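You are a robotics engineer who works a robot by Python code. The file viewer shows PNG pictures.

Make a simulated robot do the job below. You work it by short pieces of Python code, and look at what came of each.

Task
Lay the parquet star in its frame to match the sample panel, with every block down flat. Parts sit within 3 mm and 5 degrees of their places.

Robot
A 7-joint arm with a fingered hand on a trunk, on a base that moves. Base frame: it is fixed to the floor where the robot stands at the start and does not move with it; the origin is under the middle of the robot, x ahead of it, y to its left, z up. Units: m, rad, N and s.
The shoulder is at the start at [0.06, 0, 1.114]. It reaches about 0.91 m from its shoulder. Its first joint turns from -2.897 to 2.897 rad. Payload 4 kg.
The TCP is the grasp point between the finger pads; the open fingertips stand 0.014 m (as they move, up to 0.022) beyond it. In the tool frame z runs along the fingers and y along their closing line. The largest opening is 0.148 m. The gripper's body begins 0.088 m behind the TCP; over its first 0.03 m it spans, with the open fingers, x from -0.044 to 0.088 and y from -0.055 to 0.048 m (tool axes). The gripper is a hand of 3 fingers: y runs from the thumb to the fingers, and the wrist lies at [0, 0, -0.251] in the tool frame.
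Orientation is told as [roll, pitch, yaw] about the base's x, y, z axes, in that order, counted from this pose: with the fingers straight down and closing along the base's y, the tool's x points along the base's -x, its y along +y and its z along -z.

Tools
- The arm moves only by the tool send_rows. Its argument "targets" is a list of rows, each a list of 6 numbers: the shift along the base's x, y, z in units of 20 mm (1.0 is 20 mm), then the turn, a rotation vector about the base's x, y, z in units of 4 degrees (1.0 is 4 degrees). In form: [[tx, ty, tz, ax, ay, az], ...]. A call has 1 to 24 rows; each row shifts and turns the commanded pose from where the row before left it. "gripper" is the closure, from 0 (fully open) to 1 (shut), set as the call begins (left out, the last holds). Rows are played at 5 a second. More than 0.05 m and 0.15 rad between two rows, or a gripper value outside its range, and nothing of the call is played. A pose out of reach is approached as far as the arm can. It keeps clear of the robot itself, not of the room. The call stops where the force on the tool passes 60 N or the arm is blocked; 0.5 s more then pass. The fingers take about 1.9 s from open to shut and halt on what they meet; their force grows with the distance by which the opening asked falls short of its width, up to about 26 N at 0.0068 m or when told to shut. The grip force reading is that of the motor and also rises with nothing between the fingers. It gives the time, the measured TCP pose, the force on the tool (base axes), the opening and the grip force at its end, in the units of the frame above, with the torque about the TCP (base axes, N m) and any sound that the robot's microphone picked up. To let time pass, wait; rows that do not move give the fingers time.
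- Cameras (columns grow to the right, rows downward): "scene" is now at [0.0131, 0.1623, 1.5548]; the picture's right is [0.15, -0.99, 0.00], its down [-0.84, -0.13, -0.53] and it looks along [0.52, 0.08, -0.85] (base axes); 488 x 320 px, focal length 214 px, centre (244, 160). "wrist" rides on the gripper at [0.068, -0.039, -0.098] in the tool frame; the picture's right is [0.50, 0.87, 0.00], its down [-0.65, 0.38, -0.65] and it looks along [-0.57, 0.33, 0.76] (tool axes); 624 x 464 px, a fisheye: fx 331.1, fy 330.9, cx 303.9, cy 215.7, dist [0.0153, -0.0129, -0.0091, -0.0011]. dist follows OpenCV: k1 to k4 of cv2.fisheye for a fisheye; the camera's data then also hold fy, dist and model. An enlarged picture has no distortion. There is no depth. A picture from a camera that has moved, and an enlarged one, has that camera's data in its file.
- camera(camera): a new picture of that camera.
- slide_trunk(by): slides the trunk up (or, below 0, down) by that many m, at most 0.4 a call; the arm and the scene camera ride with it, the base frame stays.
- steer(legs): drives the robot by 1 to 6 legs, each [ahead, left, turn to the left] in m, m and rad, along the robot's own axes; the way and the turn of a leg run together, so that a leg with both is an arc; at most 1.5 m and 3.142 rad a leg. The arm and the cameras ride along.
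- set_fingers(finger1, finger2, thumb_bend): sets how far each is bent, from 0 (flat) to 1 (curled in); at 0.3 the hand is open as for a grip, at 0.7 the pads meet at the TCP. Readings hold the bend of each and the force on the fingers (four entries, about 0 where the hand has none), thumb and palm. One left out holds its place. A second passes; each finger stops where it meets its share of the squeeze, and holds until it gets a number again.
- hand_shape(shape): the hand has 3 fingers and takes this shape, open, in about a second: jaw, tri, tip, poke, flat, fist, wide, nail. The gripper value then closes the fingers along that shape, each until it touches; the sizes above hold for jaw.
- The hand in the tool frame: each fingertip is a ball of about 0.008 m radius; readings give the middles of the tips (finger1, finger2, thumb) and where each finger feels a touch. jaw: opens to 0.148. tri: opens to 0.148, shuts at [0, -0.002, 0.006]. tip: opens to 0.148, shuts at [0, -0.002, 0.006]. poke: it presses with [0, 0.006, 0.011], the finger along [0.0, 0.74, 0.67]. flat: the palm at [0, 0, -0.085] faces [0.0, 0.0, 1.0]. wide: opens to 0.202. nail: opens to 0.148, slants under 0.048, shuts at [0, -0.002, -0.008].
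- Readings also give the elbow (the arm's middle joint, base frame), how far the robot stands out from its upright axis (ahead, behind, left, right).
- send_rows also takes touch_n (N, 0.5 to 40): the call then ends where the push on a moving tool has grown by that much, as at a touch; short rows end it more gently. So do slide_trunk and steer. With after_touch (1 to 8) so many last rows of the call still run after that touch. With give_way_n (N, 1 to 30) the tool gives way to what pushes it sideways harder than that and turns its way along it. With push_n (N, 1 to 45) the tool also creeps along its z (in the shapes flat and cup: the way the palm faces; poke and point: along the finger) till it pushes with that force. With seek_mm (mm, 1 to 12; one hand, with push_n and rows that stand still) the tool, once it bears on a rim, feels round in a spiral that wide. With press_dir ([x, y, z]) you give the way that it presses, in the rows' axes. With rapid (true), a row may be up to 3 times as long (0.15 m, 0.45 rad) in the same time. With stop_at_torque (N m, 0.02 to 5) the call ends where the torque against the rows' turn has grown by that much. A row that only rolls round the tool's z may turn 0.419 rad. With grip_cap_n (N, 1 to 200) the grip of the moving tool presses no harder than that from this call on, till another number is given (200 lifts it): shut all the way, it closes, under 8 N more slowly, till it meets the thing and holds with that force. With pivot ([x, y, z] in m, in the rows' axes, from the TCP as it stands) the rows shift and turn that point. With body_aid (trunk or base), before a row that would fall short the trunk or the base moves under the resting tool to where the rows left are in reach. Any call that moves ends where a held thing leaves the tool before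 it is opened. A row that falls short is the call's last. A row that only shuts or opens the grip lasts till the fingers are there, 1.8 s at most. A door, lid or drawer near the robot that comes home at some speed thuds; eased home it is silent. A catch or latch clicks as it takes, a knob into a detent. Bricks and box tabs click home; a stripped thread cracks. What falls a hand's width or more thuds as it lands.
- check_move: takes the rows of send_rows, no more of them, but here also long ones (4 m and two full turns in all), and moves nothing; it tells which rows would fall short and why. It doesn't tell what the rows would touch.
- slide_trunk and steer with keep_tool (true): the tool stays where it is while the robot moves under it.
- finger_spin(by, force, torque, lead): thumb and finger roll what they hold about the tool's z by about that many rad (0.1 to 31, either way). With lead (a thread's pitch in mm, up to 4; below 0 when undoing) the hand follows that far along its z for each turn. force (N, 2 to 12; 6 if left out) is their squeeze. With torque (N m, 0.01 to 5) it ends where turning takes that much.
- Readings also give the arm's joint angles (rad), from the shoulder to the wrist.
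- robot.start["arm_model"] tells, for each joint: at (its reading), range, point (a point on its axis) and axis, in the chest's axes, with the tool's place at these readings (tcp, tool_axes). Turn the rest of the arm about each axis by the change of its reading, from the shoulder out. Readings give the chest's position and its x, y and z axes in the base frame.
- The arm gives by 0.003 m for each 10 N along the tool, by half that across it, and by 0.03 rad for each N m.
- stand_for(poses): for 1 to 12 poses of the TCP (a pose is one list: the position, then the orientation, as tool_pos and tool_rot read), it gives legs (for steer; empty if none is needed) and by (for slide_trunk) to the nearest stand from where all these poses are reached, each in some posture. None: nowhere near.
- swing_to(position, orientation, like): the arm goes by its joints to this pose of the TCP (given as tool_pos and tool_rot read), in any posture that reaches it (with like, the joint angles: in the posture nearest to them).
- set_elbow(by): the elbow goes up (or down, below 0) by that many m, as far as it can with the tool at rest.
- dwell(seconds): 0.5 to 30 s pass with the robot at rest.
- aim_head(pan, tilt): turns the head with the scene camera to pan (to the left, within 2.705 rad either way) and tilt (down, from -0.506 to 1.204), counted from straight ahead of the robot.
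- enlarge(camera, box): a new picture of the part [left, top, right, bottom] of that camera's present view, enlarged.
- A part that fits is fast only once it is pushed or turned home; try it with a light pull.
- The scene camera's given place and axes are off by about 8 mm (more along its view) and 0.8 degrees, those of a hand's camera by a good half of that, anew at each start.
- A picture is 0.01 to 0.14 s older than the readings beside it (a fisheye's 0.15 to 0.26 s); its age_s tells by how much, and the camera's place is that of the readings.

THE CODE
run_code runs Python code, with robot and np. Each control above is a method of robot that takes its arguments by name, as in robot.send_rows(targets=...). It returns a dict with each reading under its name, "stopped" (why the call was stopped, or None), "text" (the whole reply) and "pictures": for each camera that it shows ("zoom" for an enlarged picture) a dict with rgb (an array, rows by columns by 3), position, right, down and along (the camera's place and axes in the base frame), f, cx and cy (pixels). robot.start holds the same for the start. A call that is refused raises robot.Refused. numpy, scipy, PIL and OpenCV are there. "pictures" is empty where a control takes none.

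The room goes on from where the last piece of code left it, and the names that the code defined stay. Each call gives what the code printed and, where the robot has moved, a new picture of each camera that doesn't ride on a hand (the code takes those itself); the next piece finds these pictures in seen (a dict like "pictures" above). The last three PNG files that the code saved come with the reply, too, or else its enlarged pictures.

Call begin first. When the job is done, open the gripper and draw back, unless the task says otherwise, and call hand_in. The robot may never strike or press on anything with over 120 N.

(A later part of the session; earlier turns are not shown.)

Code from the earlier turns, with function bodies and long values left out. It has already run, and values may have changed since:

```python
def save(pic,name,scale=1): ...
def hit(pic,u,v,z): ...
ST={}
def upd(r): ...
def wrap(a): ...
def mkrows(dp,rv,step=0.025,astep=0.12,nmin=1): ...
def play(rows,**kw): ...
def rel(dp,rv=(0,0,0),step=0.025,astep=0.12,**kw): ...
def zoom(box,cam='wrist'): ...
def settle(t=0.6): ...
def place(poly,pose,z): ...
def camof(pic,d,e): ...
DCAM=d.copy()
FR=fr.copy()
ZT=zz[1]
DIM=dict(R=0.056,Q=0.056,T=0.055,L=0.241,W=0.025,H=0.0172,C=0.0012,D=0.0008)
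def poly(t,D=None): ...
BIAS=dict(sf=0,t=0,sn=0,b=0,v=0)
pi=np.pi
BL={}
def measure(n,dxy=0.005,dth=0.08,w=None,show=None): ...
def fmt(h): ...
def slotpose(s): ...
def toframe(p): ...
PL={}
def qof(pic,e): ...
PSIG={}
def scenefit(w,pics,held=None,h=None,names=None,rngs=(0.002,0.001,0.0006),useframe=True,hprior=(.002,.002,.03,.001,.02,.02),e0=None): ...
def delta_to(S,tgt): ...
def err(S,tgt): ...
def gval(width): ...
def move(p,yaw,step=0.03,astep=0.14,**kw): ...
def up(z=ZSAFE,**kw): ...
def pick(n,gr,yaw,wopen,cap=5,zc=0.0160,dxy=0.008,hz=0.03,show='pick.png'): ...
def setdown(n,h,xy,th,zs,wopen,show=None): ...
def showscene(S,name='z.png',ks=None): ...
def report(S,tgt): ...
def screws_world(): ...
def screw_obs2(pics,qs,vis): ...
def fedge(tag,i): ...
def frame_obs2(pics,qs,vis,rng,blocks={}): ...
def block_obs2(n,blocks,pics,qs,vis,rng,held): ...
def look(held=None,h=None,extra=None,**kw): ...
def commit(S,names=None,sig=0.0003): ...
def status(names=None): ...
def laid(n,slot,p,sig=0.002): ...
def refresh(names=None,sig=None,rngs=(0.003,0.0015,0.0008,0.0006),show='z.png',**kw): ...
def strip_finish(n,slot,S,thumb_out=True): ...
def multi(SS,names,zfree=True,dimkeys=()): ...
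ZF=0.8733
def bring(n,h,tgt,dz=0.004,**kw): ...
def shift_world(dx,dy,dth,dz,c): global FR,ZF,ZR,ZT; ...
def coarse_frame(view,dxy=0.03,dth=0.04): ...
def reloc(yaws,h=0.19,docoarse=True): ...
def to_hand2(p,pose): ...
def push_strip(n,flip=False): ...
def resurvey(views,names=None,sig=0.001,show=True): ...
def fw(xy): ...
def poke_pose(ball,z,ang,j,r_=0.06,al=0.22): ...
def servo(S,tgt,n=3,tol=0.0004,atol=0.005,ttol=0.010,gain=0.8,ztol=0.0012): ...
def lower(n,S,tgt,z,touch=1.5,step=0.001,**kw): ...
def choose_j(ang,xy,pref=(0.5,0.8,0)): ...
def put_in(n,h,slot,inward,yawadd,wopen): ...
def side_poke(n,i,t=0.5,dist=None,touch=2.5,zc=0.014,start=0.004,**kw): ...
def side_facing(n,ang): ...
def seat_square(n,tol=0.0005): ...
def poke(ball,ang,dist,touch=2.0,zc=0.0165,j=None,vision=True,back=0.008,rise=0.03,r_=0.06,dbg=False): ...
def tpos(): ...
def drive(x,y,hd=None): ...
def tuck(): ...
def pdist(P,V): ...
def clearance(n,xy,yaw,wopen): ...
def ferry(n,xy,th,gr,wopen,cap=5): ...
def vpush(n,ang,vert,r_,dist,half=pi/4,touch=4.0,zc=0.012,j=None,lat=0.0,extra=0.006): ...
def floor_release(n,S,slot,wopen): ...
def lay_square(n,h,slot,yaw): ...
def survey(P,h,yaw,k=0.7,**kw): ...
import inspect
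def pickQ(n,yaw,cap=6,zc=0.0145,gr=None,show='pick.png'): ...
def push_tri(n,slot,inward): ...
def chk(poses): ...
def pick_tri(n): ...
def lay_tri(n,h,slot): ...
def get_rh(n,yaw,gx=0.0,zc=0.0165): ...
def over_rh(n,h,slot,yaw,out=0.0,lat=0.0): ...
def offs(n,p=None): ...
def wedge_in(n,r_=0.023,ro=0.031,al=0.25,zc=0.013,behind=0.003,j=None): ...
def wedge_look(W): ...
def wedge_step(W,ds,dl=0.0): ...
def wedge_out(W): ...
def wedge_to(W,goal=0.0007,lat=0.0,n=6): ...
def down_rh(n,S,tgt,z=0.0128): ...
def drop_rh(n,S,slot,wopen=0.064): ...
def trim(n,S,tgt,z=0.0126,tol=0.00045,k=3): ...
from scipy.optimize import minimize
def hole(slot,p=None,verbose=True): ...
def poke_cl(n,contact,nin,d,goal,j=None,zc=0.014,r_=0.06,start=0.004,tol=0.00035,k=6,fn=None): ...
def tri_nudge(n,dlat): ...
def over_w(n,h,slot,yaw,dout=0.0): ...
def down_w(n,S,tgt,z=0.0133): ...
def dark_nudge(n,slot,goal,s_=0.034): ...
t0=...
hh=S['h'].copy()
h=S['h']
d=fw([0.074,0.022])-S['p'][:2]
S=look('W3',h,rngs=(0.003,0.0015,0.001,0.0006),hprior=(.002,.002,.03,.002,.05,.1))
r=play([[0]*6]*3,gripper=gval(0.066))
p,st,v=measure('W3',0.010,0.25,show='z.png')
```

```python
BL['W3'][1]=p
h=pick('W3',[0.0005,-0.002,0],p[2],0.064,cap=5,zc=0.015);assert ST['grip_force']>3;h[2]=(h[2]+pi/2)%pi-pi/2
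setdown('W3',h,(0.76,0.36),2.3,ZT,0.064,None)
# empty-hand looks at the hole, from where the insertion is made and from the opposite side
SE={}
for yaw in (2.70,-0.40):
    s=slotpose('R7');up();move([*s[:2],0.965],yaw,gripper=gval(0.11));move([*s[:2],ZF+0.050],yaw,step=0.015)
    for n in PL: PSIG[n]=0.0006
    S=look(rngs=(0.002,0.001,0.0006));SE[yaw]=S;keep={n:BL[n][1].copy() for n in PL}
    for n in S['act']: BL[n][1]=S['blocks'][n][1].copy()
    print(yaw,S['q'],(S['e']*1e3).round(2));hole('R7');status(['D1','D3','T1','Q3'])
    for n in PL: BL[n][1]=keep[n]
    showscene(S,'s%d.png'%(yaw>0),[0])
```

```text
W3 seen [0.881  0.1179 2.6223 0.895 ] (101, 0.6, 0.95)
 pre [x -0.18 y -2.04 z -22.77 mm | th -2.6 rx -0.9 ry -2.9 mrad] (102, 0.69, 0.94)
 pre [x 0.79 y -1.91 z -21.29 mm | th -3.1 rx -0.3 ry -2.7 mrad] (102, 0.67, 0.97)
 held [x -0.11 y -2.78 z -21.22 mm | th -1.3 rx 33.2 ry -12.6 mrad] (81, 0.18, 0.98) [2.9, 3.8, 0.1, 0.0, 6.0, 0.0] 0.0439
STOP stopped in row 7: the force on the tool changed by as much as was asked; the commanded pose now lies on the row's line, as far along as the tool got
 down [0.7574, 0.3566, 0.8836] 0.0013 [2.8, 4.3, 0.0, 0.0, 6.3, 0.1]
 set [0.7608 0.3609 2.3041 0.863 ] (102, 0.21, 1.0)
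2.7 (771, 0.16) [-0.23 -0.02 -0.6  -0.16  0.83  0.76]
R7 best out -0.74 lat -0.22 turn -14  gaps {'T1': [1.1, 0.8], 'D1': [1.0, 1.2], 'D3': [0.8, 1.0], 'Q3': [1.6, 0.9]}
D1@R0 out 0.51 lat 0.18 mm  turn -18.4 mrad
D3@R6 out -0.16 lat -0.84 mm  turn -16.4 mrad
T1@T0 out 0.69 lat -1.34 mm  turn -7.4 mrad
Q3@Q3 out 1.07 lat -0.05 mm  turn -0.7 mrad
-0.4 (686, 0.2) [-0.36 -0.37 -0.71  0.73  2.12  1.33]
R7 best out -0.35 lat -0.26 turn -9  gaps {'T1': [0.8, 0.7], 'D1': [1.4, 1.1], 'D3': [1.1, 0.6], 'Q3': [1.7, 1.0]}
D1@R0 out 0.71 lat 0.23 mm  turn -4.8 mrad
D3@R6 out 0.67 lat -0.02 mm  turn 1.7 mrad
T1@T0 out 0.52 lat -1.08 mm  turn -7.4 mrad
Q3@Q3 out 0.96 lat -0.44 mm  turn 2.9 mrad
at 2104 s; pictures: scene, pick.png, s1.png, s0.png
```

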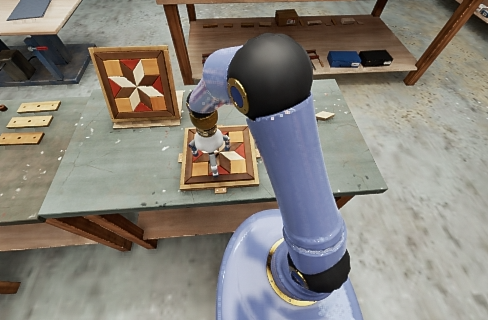

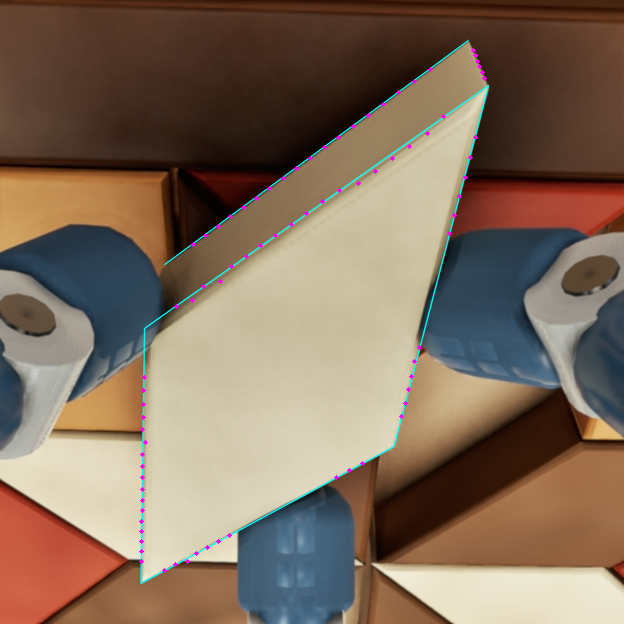

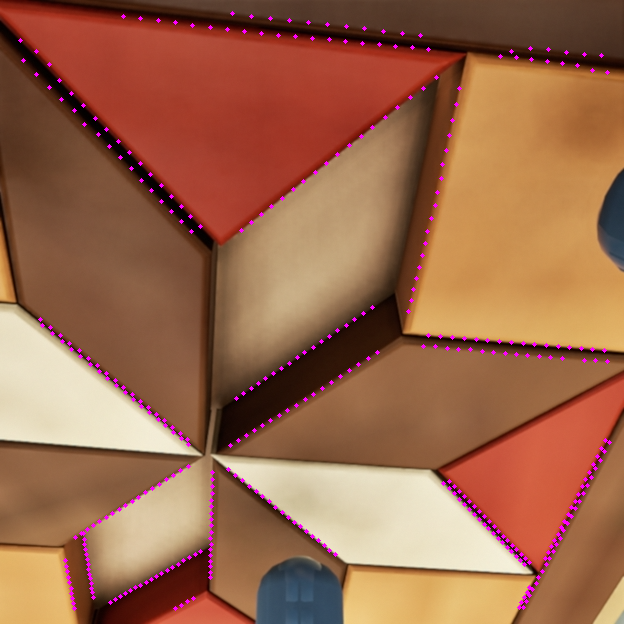

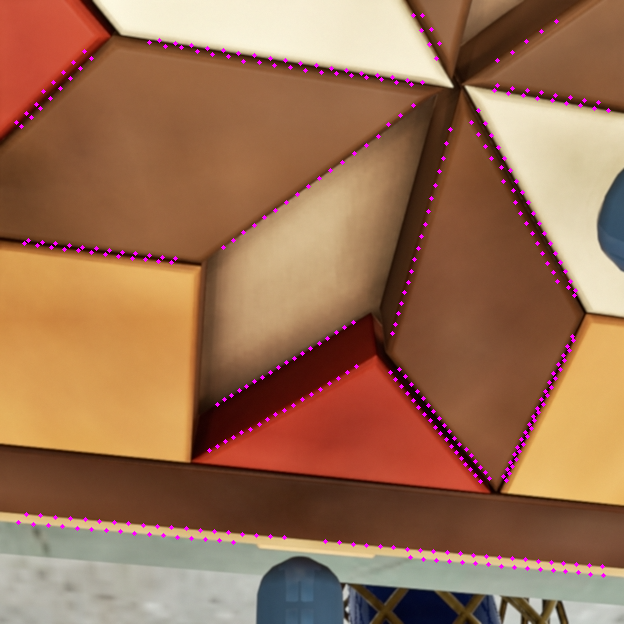

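```python
def walls_of(S,slot):
    """offsets (outward, at the two ends) of the hole's walls from the sides of a rhombus at its nominal place"""
    s=slotpose(slot);V0=place(poly('R'),s,0)[:,:2];cam=camof(S['w'],DCAM,S['e']);out={}
    for i in range(4):
        A,B_=V0[i],V0[(i+1)%4];m=(A+B_)/2;L=np.linalg.norm(B_-A);e=(B_-A)/L;no=np.array([e[1],-e[0]])
        for n,ob in S['OB'].items():
            if n==S['held']: continue
            U=place(poly(BL[n][0]),S['blocks'][n][1],0)[:,:2]
            for k,nm,j,uv,rays in ob:
                if nm=='v' or np.linalg.norm((U[j]+U[(j+1)%len(U)])/2-m)>0.008: continue
                q=qof(S['pics'][k],S['e']);z={'b':0,'t':0.02}.get(nm,DIM['H'])+ZF
                P=np.array([hit(q,x,z) for x in uv])[:,:2];t=(P-A)@e/L;d=(P-A)@no-BIAS[nm]-(DIM['C'] if nm=='t' else 0)
                out.setdefault((i,n,nm),[]).append(np.c_[t,d])
    res={}
    for key,v in out.items():
        v=np.vstack(v);w_=np.ones(len(v))
        for it in range(4): c=np.polyfit(v[:,0],v[:,1],1,w=w_);r=v[:,1]-np.polyval(c,v[:,0]);w_=1/np.sqrt(1+(r/0.00015)**2)
        res[key]=(c[1],c[0]+c[1]);print('  ',key,len(v),'t %.2f-%.2f'%(v[:,0].min(),v[:,0].max()),'ends %.2f %.2f'%(c[1]*1e3,(c[0]+c[1])*1e3),'rms %.2f'%(r.std()*1e3))
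    return res
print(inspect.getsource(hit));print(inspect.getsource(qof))
for yaw,S in SE.items(): print(yaw);walls_of(S,'R7')
print((place(poly('R'),slotpose('R7'),0)[:,:2]-FR[:2]).round(4))
```

```text
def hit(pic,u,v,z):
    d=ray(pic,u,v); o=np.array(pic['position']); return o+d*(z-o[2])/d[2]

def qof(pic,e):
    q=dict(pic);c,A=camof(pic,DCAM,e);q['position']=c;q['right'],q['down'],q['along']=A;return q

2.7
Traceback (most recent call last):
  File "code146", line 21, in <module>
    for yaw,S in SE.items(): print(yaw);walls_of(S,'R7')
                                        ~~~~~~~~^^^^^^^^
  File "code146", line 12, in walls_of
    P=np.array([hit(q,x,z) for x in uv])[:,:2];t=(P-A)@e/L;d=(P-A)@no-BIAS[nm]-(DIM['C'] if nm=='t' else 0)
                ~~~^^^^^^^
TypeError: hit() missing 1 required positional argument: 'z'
at 2104 s; pictures: none, as the robot has not moved
```

```python
def walls_of(S,slot):
    s=slotpose(slot);V0=place(poly('R'),s,0)[:,:2];out={}
    for i in range(4):
        A,B_=V0[i],V0[(i+1)%4];m=(A+B_)/2;L=np.linalg.norm(B_-A);e=(B_-A)/L;no=np.array([e[1],-e[0]])
        for n,ob in S['OB'].items():
            if n==S['held']: continue
            U=place(poly(BL[n][0]),S['blocks'][n][1],0)[:,:2]
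            for k,nm,j,uv,rays in ob:
                if nm=='v' or np.linalg.norm((U[j]+U[(j+1)%len(U)])/2-m)>0.008: continue
                q=qof(S['pics'][k],S['e']);z={'b':0,'t':0.02}.get(nm,DIM['H'])+ZF
                P=np.array([hit(q,x[0],x[1],z) for x in uv])[:,:2];t=(P-A)@e/L;d=(P-A)@no-BIAS[nm]-(DIM['C'] if nm=='t' else 0)
                out.setdefault((i,n,nm),[]).append(np.c_[t,d])
    res={}
    for key,v in out.items():
        v=np.vstack(v);w_=np.ones(len(v))
        for it in range(4): c=np.polyfit(v[:,0],v[:,1],1,w=w_);r=v[:,1]-np.polyval(c,v[:,0]);w_=1/np.sqrt(1+(r/0.00015)**2)
        res[key]=(c[1],c[0]+c[1]);print('  ',key,len(v),'t %.2f-%.2f'%(v[:,0].min(),v[:,0].max()),'ends %.2f %.2f'%(c[1]*1e3,(c[0]+c[1])*1e3),'rms %.2f'%(r.std()*1e3))
    return res
for yaw,S in SE.items(): print(yaw);walls_of(S,'R7')
print((place(poly('R'),slotpose('R7'),0)[:,:2]-FR[:2]).round(4))
```

```text
2.7
   (0, 'T1', 'sf') 18 t 0.07-0.87 ends -0.06 0.37 rms 0.01
   (2, 'D3', 'sn') 18 t 0.10-0.90 ends 0.82 0.97 rms 0.14
   (2, 'D3', 'b') 18 t 0.09-0.90 ends 1.27 1.35 rms 0.01
   (3, 'Q3', 'sn') 18 t 0.12-0.92 ends 1.35 1.38 rms 0.14
-0.4
   (0, 'T1', 'sn') 18 t 0.08-0.88 ends -0.42 0.42 rms 0.21
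   (0, 'T1', 'b') 18 t 0.08-0.88 ends 0.20 0.69 rms 0.01
   (1, 'D1', 'sn') 18 t 0.09-0.89 ends 1.17 1.93 rms 0.08
   (2, 'D3', 'sf') 18 t 0.11-0.91 ends 0.99 1.01 rms 0.26
[[ 0.0939 -0.0411]
 [ 0.0558 -0.0015]
 [ 0.0009 -0.0004]
 [ 0.039  -0.04  ]]
at 2104 s; pictures: none, as the robot has not moved
```

```python
for n in ('D1','D3','T1','Q3'): BL[n][1]=np.mean([S_['blocks'][n][1] for S_ in SE.values()],0)
S=tri_nudge('T1',0.0010)
def close_look(slot,yaw,z=0.050):
    s=slotpose(slot);up();move([*s[:2],0.965],yaw,gripper=gval(0.11));move([*s[:2],ZF+z],yaw,step=0.015)
    for n in PL: PSIG[n]=0.0006
    S=look(rngs=(0.002,0.001,0.0006));print(yaw,S['q'],(S['e']*1e3).round(2));S['walls']=walls_of(S,slot);return S
SE={yaw:close_look('R7',yaw) for yaw in (-0.40,0.3,2.1,2.70)}
showscene(SE[2.70],'z.png',[0]);showscene(SE[2.1],'y.png',[0])
```

```text
room 20.7 D1
  start: block -0.65 ball -0.08 0 34
  block 0.17 ball 3.68 [0.1, 0.0, 0.1, 0.0, 0.1, 0.0] 0
  block 0.75 ball 4.36 [0.2, 0.0, 0.1, 0.0, 0.1, 0.1] 0
-0.4 (668, 0.15) [-0.46 -0.39 -1.39 -0.41  1.58  0.48]
   (0, 'T1', 'sn') 18 t 0.09-0.88 ends 0.65 1.12 rms 0.20
   (0, 'T1', 'b') 18 t 0.08-0.88 ends 1.26 1.39 rms 0.02
   (1, 'D1', 'sn') 18 t 0.10-0.90 ends 0.98 1.77 rms 0.08
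   (2, 'D3', 'sf') 18 t 0.11-0.91 ends 1.00 1.03 rms 0.26
0.3 (793, 0.22) [-1.55 -0.94 -0.   -1.3   0.41  0.26]
   (0, 'T1', 'sn') 18 t 0.10-0.90 ends 1.45 0.97 rms 0.23
   (0, 'T1', 'b') 18 t 0.10-0.90 ends 1.44 1.59 rms 0.31
   (1, 'D1', 'sn') 18 t 0.10-0.90 ends 1.09 1.80 rms 0.13
   (1, 'D1', 'b') 15 t 0.10-0.76 ends 1.15 2.31 rms 0.01
   (2, 'D3', 'sf') 18 t 0.12-0.92 ends 0.76 0.96 rms 0.16
   (3, 'Q3', 'sf') 18 t 0.11-0.91 ends 2.40 1.25 rms 0.10
2.1 (626, 0.19) [-0.88 -0.6   0.56 -0.69  1.43  1.33]
   (1, 'D1', 'sn') 18 t 0.11-0.91 ends 1.05 1.32 rms 0.12
   (1, 'D1', 'b') 18 t 0.11-0.91 ends 0.93 2.01 rms 0.01
   (2, 'D3', 'sn') 18 t 0.08-0.88 ends 0.92 1.20 rms 0.10
   (2, 'D3', 'b') 18 t 0.08-0.88 ends 1.16 1.29 rms 0.01
   (3, 'Q3', 'sf') 18 t 0.12-0.92 ends 2.24 1.70 rms 0.22
2.7 (704, 0.17) [-0.25  0.49  1.62 -0.11  1.92  0.84]
   (0, 'T1', 'sf') 18 t 0.08-0.88 ends 0.98 1.07 rms 0.02
   (2, 'D3', 'sn') 18 t 0.09-0.89 ends 0.79 1.16 rms 0.15
   (2, 'D3', 'b') 18 t 0.09-0.89 ends 1.37 1.48 rms 0.01
   (3, 'Q3', 'sn') 18 t 0.12-0.92 ends 1.52 1.55 rms 0.10
at 2140 s; pictures: scene, z.png, y.png
```

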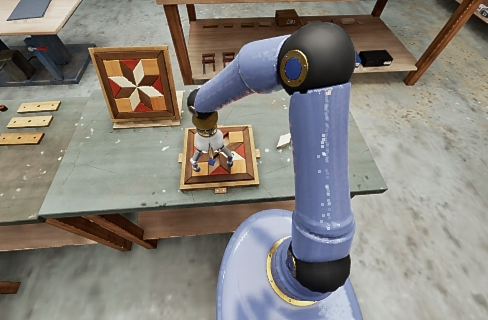

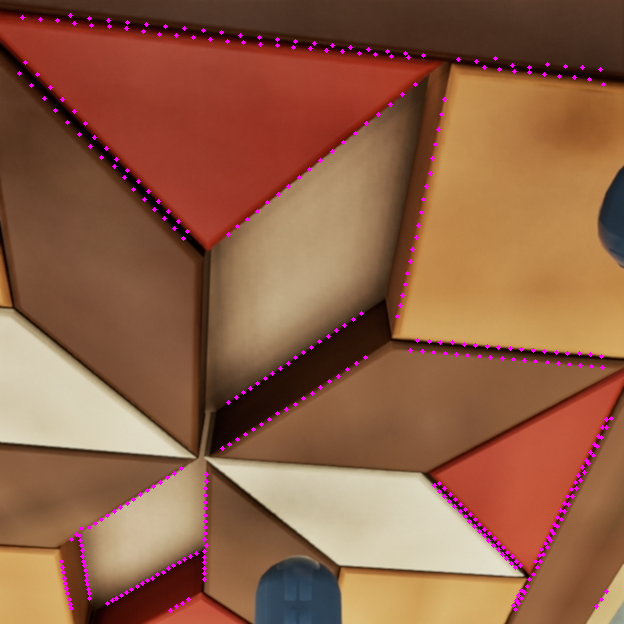

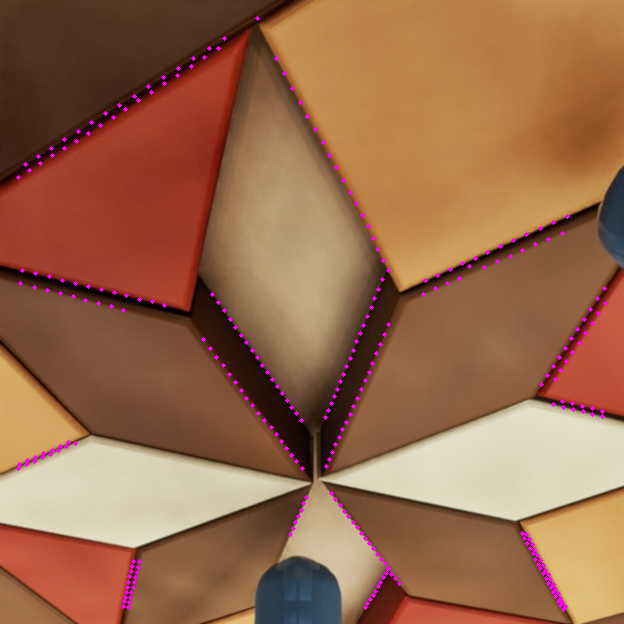

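```python
def wallgaps(slot,p,Wl):
    s=slotpose(slot);V0=place(poly('R'),s,0)[:,:2];p=p.copy();p[2]=s[2]+(p[2]-s[2]+pi/2)%pi-pi/2;V=place(poly('R'),p,0)[:,:2];G=[]
    for i in range(4):
        j=(i+1)%4;e=(V0[j]-V0[i])/np.linalg.norm(V0[j]-V0[i]);no=np.array([e[1],-e[0]]);G.append([Wl[i][0]*1e-3-(V[i]-V0[i])@no,Wl[i][1]*1e-3-(V[j]-V0[j])@no])
    return np.array(G)
def wallbest(slot,Wl):
    s=slotpose(slot);P=lambda x:s+np.r_[x[0]*1e-3,x[1]*1e-3,x[2]*0.02,0,0,0]
    x=minimize(lambda x:np.exp(-wallgaps(slot,P(x),Wl)/0.0005).sum(),np.zeros(3),method='Nelder-Mead',options=dict(xatol=1e-3,fatol=1e-5,initial_simplex=np.vstack([np.zeros(3),np.eye(3)*0.5]))).x
    print('best',x.round(2),(wallgaps(slot,P(x),Wl)*1e3).round(2).tolist());return P(x)
MED={'hprior':(.0005,.0005,.01,.0004,.015,.015)}
def rep2(S,slot,tgt,Wl):
    t0=tgt.copy();t0[3]=ZF;G=wallgaps(slot,S['p'],Wl);print(err(S,t0),fmt(S['h']),S['hq'],'gaps',(G.min(1)*1e3).round(1),ST['force']);return G.min()
def hover(n,h,slot,yaw,Wl,z=0.0225,good=0.00075):
    tgt=wallbest(slot,Wl);tgt[3]=ZF+z;tgt[2]+=np.round((yaw-tgt[2])/pi)*pi
    S=bring(n,h,tgt,dz=0.004)
    for i in range(8):
        p=S['p'];e=p-tgt;e[2]=wrap(e[2]);t2=tgt.copy()
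        if i and g>good and np.abs(e[4:]).max()<0.010 and -0.0012<e[3]<0.0015: break
        if np.abs(e[4:]).max()<0.010: t2[4:]=p[4:]
        if abs(e[2])<0.003: t2[2]=p[2]
        if -0.0008<e[3]<0.0012: t2[3]=p[3]
        dp,rv=delta_to(S,t2);k=0.8 if np.linalg.norm(dp)<0.003 else 1;rel(dp*k,rv*k,step=0.004)
        S=look(n,S['h'],**MED);g=rep2(S,slot,tgt,Wl)
    showscene(S);return S,tgt
W7=[(1.0,1.1),(1.0,2.0),(1.25,1.35),(1.55,1.55)]
S_=SE[2.70];S_=scenefit(S_['w'],S_['pics'],rngs=(0.001,0.0006));commit(S_,sig=0.0002);walls_of(S_,'R7')
h=get_rh('W3',BL['W3'][1][2],gx=0.0005,zc=0.016)
S,tgt=hover('W3',h,'R7',2.73,W7)
```

```text
(0, 'T1', 'sf') 18 t 0.08-0.88 ends 0.95 1.03 rms 0.02
   (1, 'D1', 'sn') 15 t 0.08-0.88 ends 2.36 1.04 rms 0.18
   (2, 'D3', 'sn') 18 t 0.08-0.89 ends 0.86 1.17 rms 0.15
   (2, 'D3', 'b') 18 t 0.08-0.89 ends 1.40 1.50 rms 0.01
   (3, 'Q3', 'sn') 18 t 0.12-0.93 ends 1.55 1.59 rms 0.12
W3 seen [0.7601 0.3604 2.3075 0.863 ] (96, 0.21, 1.0)
 pre [x -0.23 y -1.33 z -22.57 mm | th -1.8 rx 1.7 ry -1.5 mrad] (100, 0.28, 1.0)
 held [x 0.39 y -1.60 z -22.45 mm | th 0.1 rx 37.0 ry -2.3 mrad] (82, 0.28, 1.0) [3.3, 3.8, 0.1, 0.1, 6.4, 0.1] 0.0434
{'tool_pos': [0.76, 0.3597, 0.896], 'tool_rot': [-0.002, 0.0, 2.309], 'force': [1.0, 0.1, -0.4], 'gripper_width': 0.0434, 'grip_force': 4.6, 'bend': [0.58, 0.58, 0.59], 'finger forces': [3.3, 3.8, 0.1, 0.1, 6.4, 0.1], 'fingertips': [[0.0258, 0.0153, 0.006], [-0.0268, 0.0153, 0.0052], [-0.0002, -0.0293, 0.0063]], 'touch': [[0.0227, 0.0089, 0.0059], [-0.0246, 0.0096, 0.0045], [-0.0009, -0.0229, 0.006]]}
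best [-0.11 -0.06 -0.29] [[1.4, 1.18], [1.11, 1.79], [1.4, 1.18], [1.53, 1.21]]
dx -1.82 dy -2.03 dz 4.74 | th -0.6 rx -31.5 ry 12.7 [x 0.45 y -1.74 z -22.53 mm | th 0.0 rx 35.3 ry 1.2 mrad] (614, 0.18) (74, 0.41) sd [0.12 0.16 0.11]
dx 0.61 dy 1.00 dz 23.04 | th -1.6 rx 0.5 ry -1.6 [x 0.43 y -1.79 z -22.49 mm | th -0.0 rx 32.3 ry 1.9 mrad] (74, 0.35) gaps [0.  0.1 2.3 2.1] [0.0, 0.1, 0.0]
dx 0.58 dy 0.98 dz 23.04 | th -1.1 rx -0.4 ry -1.2 [x 0.42 y -1.79 z -22.48 mm | th 0.5 rx 33.1 ry 2.0 mrad] (73, 0.31) gaps [0.1 0.1 2.3 2.2] [-0.2, 0.1, -0.6]
dx -0.80 dy -0.56 dz 23.04 | th -1.7 rx 0.4 ry -1.3 [x 0.45 y -1.78 z -22.52 mm | th 0.2 rx 32.8 ry 2.0 mrad] (73, 0.35) gaps [2.1 1.7 0.2 0.6] [0.3, 0.4, -0.1]
dx -0.84 dy -0.56 dz 23.11 | th -0.2 rx 1.8 ry 3.9 [x 0.47 y -1.75 z -22.43 mm | th 1.6 rx 33.6 ry -3.3 mrad] (74, 0.39) gaps [2.2 1.7 0.2 0.6] [0.2, 0.4, 0.2]
dx 0.72 dy 0.71 dz 23.06 | th 0.1 rx 1.0 ry 3.1 [x 0.45 y -1.76 z -22.41 mm | th 1.8 rx 33.5 ry -3.0 mrad] (74, 0.4) gaps [0.2 0.4 2.2 1.9] [-0.1, 0.3, -1.3]
dx -0.33 dy 0.63 dz 23.70 | th -0.5 rx 2.5 ry 2.9 [x 0.45 y -1.77 z -22.39 mm | th 1.9 rx 32.4 ry -2.3 mrad] (74, 0.39) gaps [1.  0.5 1.4 1.8] [0.0, -0.6, -0.5]
dx -0.09 dy -0.04 dz 23.23 | th 0.2 rx 1.0 ry 4.6 [x 0.45 y -1.75 z -22.41 mm | th 1.9 rx 34.0 ry -3.6 mrad] (74, 0.38) gaps [1.3 1.2 1.1 1.2] [0.2, -0.2, -0.9]
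at 2167 s; pictures: scene, pick.png, z.png
```

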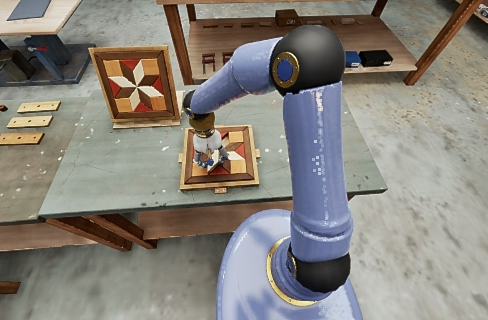

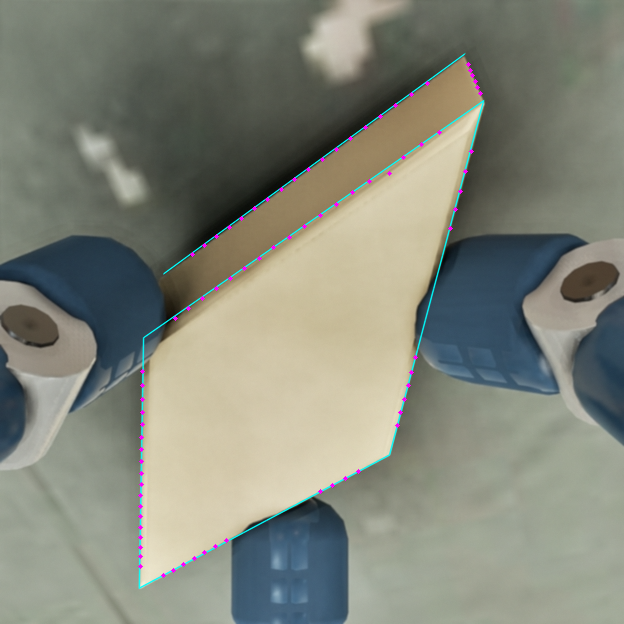

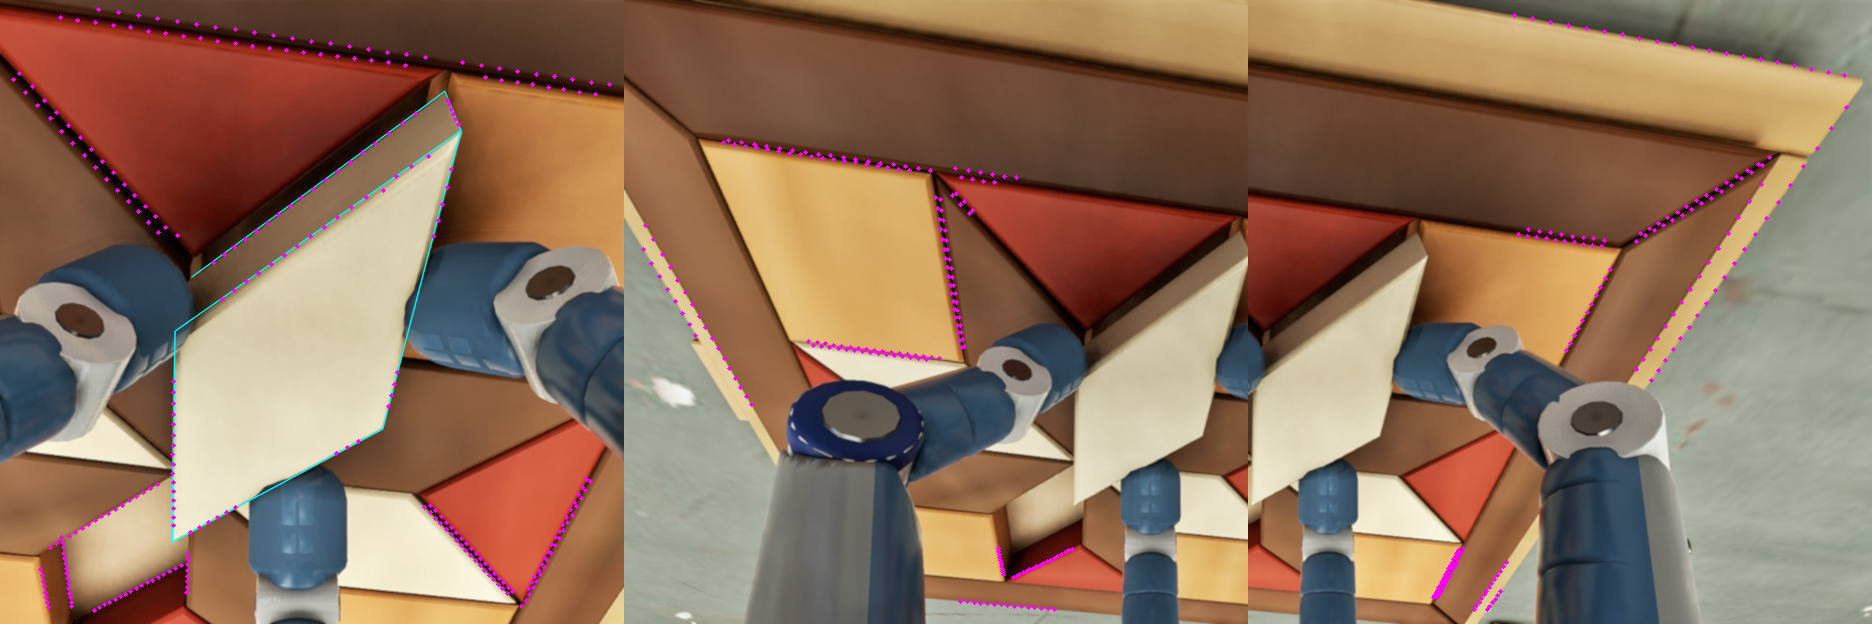

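```python
def sink(n,S,slot,tgt,Wl,zs=(0.0205,0.0188,0.0170,0.0152,0.0138)):
    h0=S['h'].copy()
    for z in zs:
        dz=ZF+z-S['p'][3]
        if dz>-0.0004: continue
        r=upd(robot.slide_trunk(by=float(dz)));S=look(n,S['h'],**MED);g=rep2(S,slot,tgt,Wl)
        if np.abs(S['h'][4:]-h0[4:]).max()>0.016 or np.linalg.norm(ST['force'])>2.0: print('contact?');break
        if g<0.0003 and S['p'][3]-ZF>0.018: print('off centre');break
    showscene(S);return S
S=sink('W3',S,'R7',tgt,W7);print(ST['finger forces'],ST['touch'])
```

```text
dx -0.27 dy -0.15 dz 20.93 | th -0.5 rx 1.2 ry 5.2 [x 0.46 y -1.74 z -22.42 mm | th 1.7 rx 34.6 ry -4.1 mrad] (74, 0.39) gaps [1.5 1.3 0.9 1. ] [-0.2, 0.5, -0.3]
dx -0.29 dy -0.24 dz 18.43 | th -0.8 rx -2.0 ry 6.5 [x 0.48 y -1.70 z -22.47 mm | th 1.2 rx 37.0 ry -4.3 mrad] (74, 0.4) gaps [1.6 1.4 0.8 0.9] [-0.5, 0.1, -1.3]
dx -0.45 dy -0.27 dz 17.24 | th -1.3 rx -2.3 ry 10.7 [x 0.52 y -1.69 z -22.45 mm | th 0.2 rx 38.4 ry -7.8 mrad] (74, 0.4) gaps [1.7 1.4 0.7 0.9] [-0.7, -0.4, -0.2]
dx -0.12 dy -0.33 dz 15.43 | th -0.4 rx 2.6 ry 2.5 [x 0.28 y -1.92 z -22.23 mm | th 1.6 rx 31.7 ry -2.7 mrad] (56, 0.41) gaps [1.5 1.4 0.9 0.9] [-0.1, 0.1, 0.3]
dx -0.13 dy -0.22 dz 14.33 | th 1.3 rx 6.6 ry 0.1 [x 0.23 y -2.06 z -22.10 mm | th 2.9 rx 26.9 ry -2.7 mrad] (55, 0.37) gaps [1.4 1.3 0.9 1.1] [0.4, 0.2, -0.8]
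[3.3, 4.1, 0.0, 0.1, 6.8, 0.1] [[0.0226, 0.0085, 0.0053], [-0.0233, 0.0082, 0.0051], [-0.0012, -0.0232, 0.0064]]
at 2173 s; pictures: scene, z.png
```

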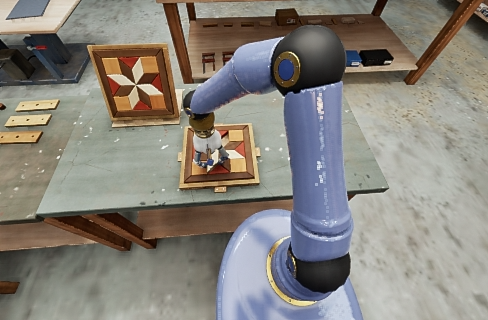

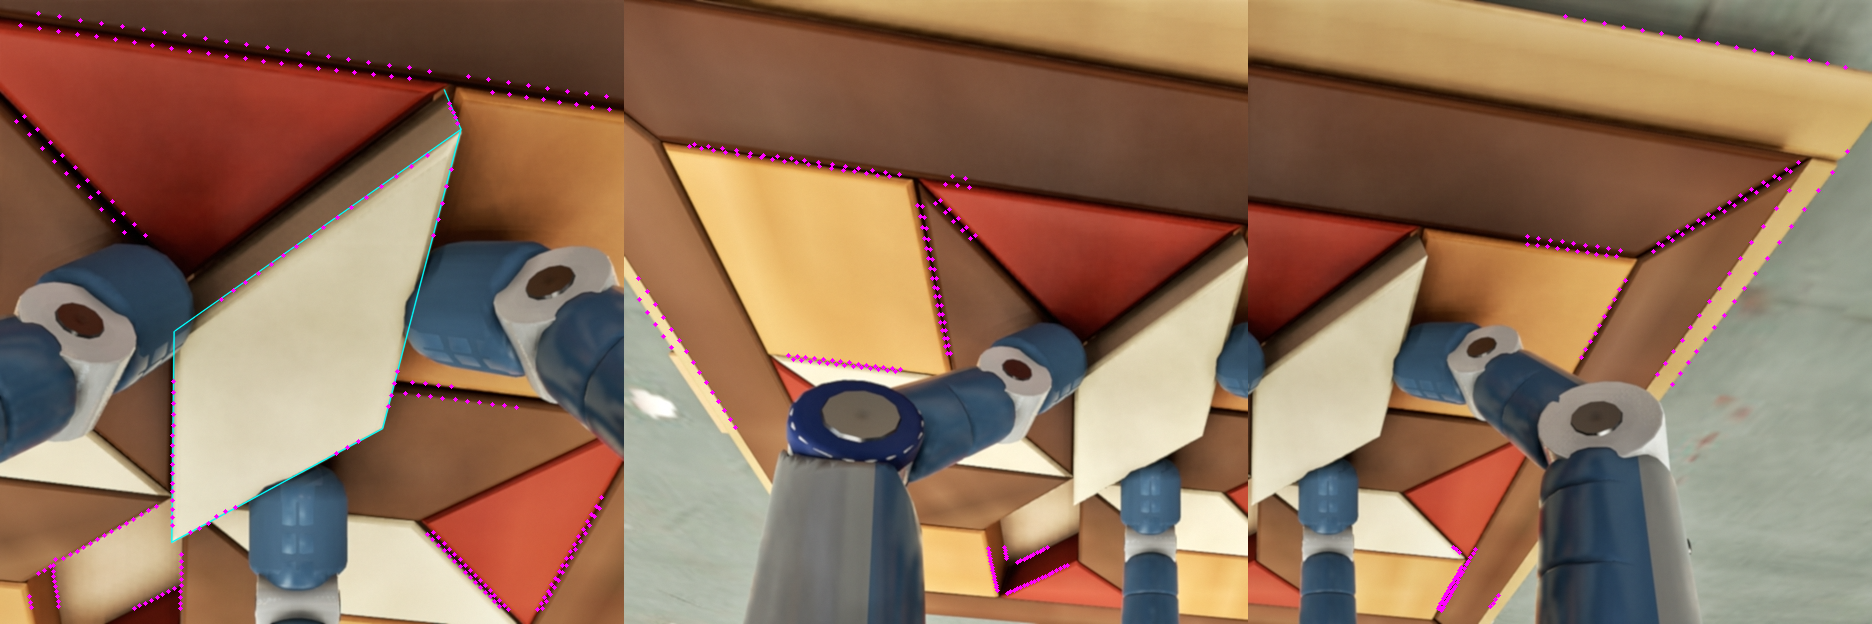

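```python
S=sink('W3',S,'R7',tgt,W7,zs=(0.0130,));print(ST['finger forces'],ST['touch'])
S=drop_rh('W3',S,'R7',0.062)
```

```text
dx -0.05 dy -0.25 dz 13.02 | th 1.4 rx 8.9 ry -0.4 [x 0.20 y -2.14 z -22.06 mm | th 3.7 rx 24.7 ry -2.6 mrad] (56, 0.4) gaps [1.4 1.4 1.  1. ] [0.4, 0.5, -0.4]
[3.2, 4.0, 0.0, 0.0, 6.8, 0.1] [[0.0228, 0.0089, 0.0059], [-0.0238, 0.009, 0.0056], [-0.0012, -0.023, 0.006]]
[0.0, 0.0, 0.1, 0.0, 0.1, 0.0] None
before [-0.02 -0.35 -4.49]
W3@R7 out -1.13 lat -0.41 mm  turn -11.9 mrad
at 2180 s; pictures: scene, y.png, z.png
```

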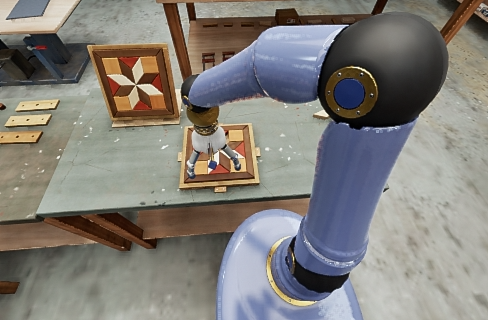

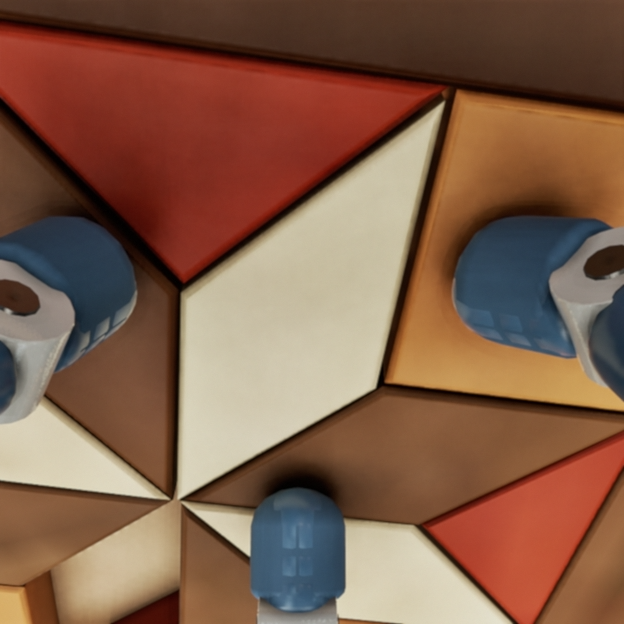

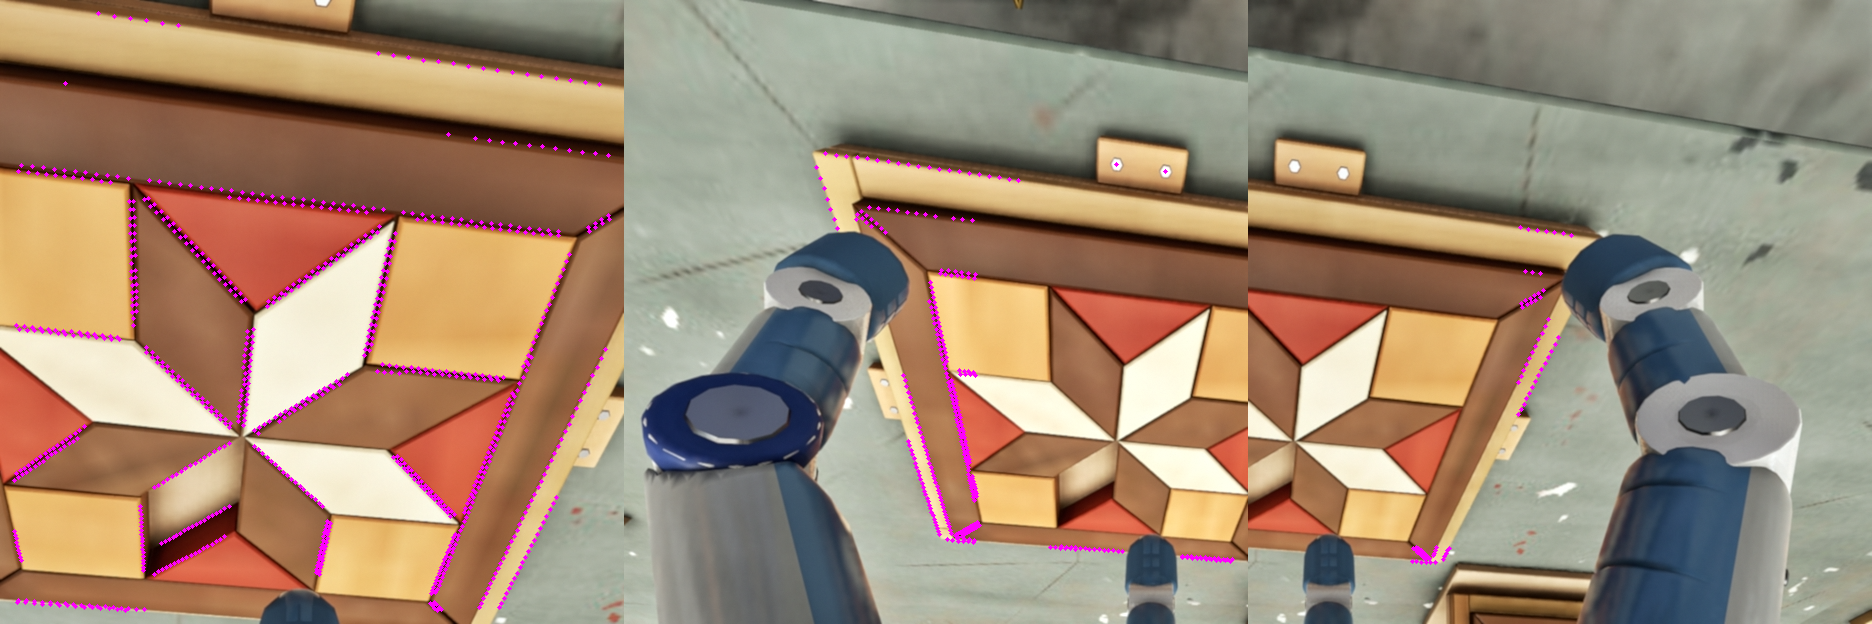

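```python
up(1.0);move([0.82,0.05,1.0],2.2,gripper=gval(0.11))
drive(1.285,0.385,pi)
move([0.78,0.13,0.98],2.2)
SE={yaw:close_look('R3',yaw) for yaw in (0.0,2.1,3.3,2.70)}
showscene(SE[2.70],'z.png',[0]);showscene(SE[2.1],'y.png',[0])
```

```text
base [1.2879, 0.3823, 3.13] None [0.542, 0.335, 0.329, 0.302]
0.0 (727, 0.2) [-0.36 -1.43  0.14 -0.35 -0.07  0.26]
   (0, 'T2', 'sf') 18 t 0.09-0.89 ends 1.11 1.09 rms 0.12
   (1, 'D4', 'sf') 18 t 0.08-0.88 ends 1.17 1.05 rms 0.27
   (2, 'D2', 'sn') 18 t 0.12-0.91 ends 0.97 1.09 rms 0.20
   (2, 'D2', 'b') 18 t 0.11-0.91 ends 1.36 1.75 rms 0.02
   (3, 'Q2', 'sn') 18 t 0.12-0.92 ends 0.54 1.10 rms 0.25
   (3, 'Q2', 'b') 15 t 0.11-0.78 ends 1.18 1.30 rms 0.08
2.1 (789, 0.17) [-0.45  0.03 -1.08  0.39  2.17  0.61]
   (0, 'T2', 'sn') 18 t 0.09-0.89 ends 0.76 1.06 rms 0.13
   (0, 'T2', 'b') 18 t 0.09-0.89 ends 1.01 1.04 rms 0.01
   (1, 'D4', 'sf') 18 t 0.10-0.89 ends 1.01 0.92 rms 0.07
   (2, 'D2', 'sf') 17 t 0.10-0.86 ends 1.02 1.36 rms 0.17
   (3, 'Q2', 'sn') 18 t 0.11-0.91 ends 0.83 0.90 rms 0.03
   (3, 'Q2', 'b') 18 t 0.11-0.92 ends 1.39 1.51 rms 0.01
3.3 (698, 0.16) [-0.55  0.74 -0.52  2.6   0.59 -0.31]
   (0, 'T2', 'sn') 18 t 0.07-0.87 ends 1.05 1.15 rms 0.17
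   (0, 'T2', 'b') 17 t 0.12-0.87 ends 1.32 1.37 rms 0.03
   (1, 'D4', 'sn') 18 t 0.08-0.88 ends 1.39 1.16 rms 0.11
   (1, 'D4', 'b') 15 t 0.08-0.74 ends 1.50 1.50 rms 0.02
   (2, 'D2', 'sf') 17 t 0.11-0.91 ends 0.92 1.42 rms 0.15
   (3, 'Q2', 'sf') 18 t 0.10-0.91 ends 2.06 0.85 rms 0.08
2.7 (705, 0.12) [-0.24  0.59 -0.18  0.16  0.72 -0.46]
   (0, 'T2', 'sn') 18 t 0.10-0.89 ends 0.75 1.09 rms 0.19
   (0, 'T2', 'b') 18 t 0.09-0.89 ends 1.24 1.27 rms 0.01
   (1, 'D4', 'sn') 18 t 0.09-0.89 ends 1.32 1.11 rms 0.09
   (2, 'D2', 'sf') 18 t 0.12-0.92 ends 1.07 1.45 rms 0.18
at 2204 s; pictures: scene, z.png, y.png
```

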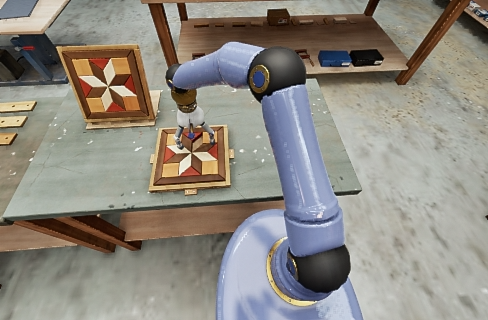

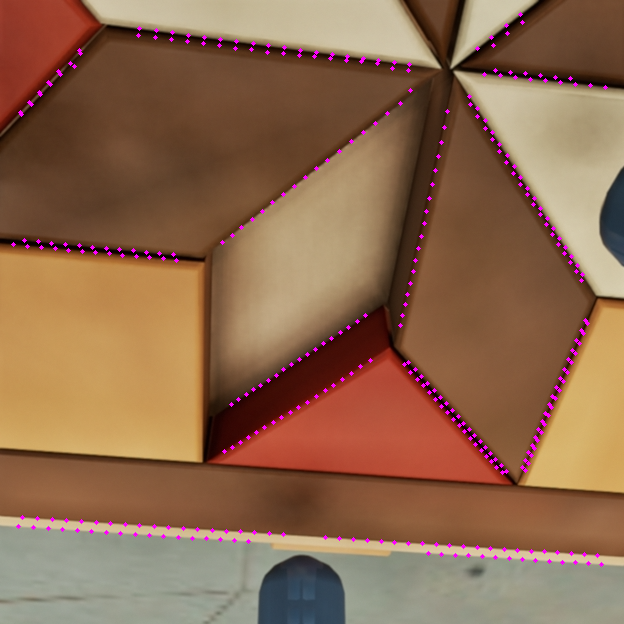

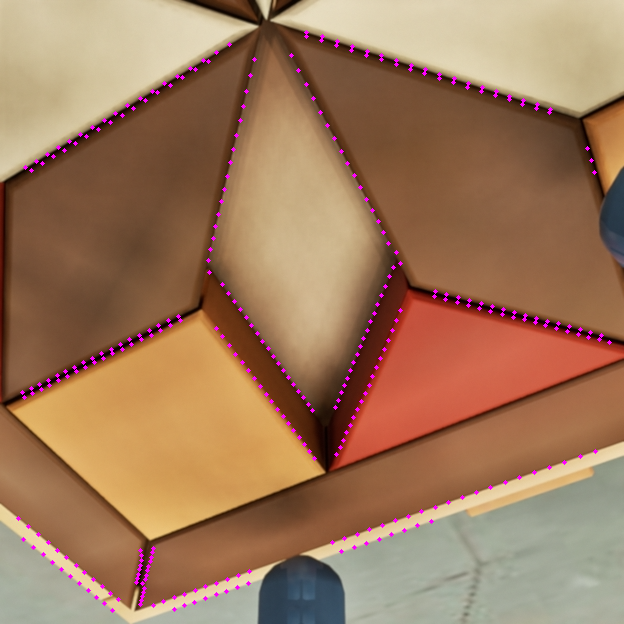

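```python
W3_=[(1.15,1.2),(1.25,1.15),(1.1,1.45),(1.15,1.2)]
S_=SE[2.70];S_=scenefit(S_['w'],S_['pics'],rngs=(0.001,0.0006));commit(S_,sig=0.0002);walls_of(S_,'R3')
h=get_rh('W4',1.583,gx=0.001,zc=0.016)
S,tgt=hover('W4',h,'R3',2.73,W3_)
```

```text
(0, 'T2', 'sn') 18 t 0.10-0.90 ends 0.76 1.15 rms 0.20
   (0, 'T2', 'b') 18 t 0.10-0.89 ends 1.27 1.31 rms 0.02
   (1, 'D4', 'sn') 18 t 0.09-0.89 ends 1.40 1.21 rms 0.09
   (2, 'D2', 'sf') 18 t 0.11-0.91 ends 1.04 1.44 rms 0.18
W4 seen [ 0.6411  0.5613 -1.558   0.8622] (102, 0.18, 1.0)
 pre [x 0.50 y -1.23 z -23.42 mm | th -3.5 rx 3.4 ry 4.5 mrad] (102, 0.29, 1.0)
 pre [x 1.55 y -1.60 z -23.01 mm | th -4.5 rx 2.7 ry 3.1 mrad] (101, 0.32, 1.0)
 held [x -0.84 y -2.66 z -23.32 mm | th 2.9 rx 45.2 ry 6.5 mrad] (79, 0.32, 1.0) [3.1, 4.0, 0.0, 0.1, 6.6, 0.1] 0.0419
{'tool_pos': [0.6403, 0.5587, 0.8961], 'tool_rot': [-0.005, -0.005, 1.589], 'force': [-0.6, -0.1, -0.4], 'gripper_width': 0.0419, 'grip_force': 5.0, 'bend': [0.59, 0.59, 0.59], 'finger forces': [3.1, 4.0, 0.0, 0.1, 6.6, 0.1], 'fingertips': [[0.0249, 0.0136, 0.0063], [-0.0237, 0.0134, 0.0067], [0.0005, -0.0309, 0.0055]], 'touch': [[0.023, 0.0082, 0.0059], [-0.0221, 0.0084, 0.0066], [-0.0002, -0.0255, 0.0065]]}
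best [ 0.06 -0.01 -0.04] [[1.22, 1.23], [1.25, 1.11], [1.1, 1.41], [1.17, 1.18]]
dx -1.97 dy -0.06 dz 3.65 | th -7.7 rx -36.4 ry 27.0 [x -0.48 y -2.55 z -23.57 mm | th -4.0 rx 40.6 ry -8.0 mrad] (626, 0.16) (71, 0.31) sd [0.13 0.15 0.1 ]
dx 0.43 dy 0.45 dz 22.99 | th -0.2 rx 6.8 ry -0.4 [x -0.44 y -2.65 z -23.48 mm | th -4.7 rx 34.3 ry -9.8 mrad] (72, 0.24) gaps [1.8 1.6 0.5 0.7] [0.5, -0.3, 0.0]
dx 0.28 dy -0.68 dz 23.58 | th 0.1 rx 8.0 ry -0.6 [x -0.46 y -2.67 z -23.48 mm | th -4.8 rx 33.2 ry -10.0 mrad] (72, 0.26) gaps [0.9 0.4 1.4 1.8] [-0.3, 0.0, -0.5]
dx 0.23 dy 0.24 dz 23.17 | th -0.1 rx 8.0 ry 0.2 [x -0.44 y -2.67 z -23.48 mm | th -4.9 rx 32.8 ry -10.1 mrad] (72, 0.25) gaps [1.6 1.3 0.8 0.9] [0.7, -0.3, -0.7]
at 2231 s; pictures: scene, pick.png, z.png
```

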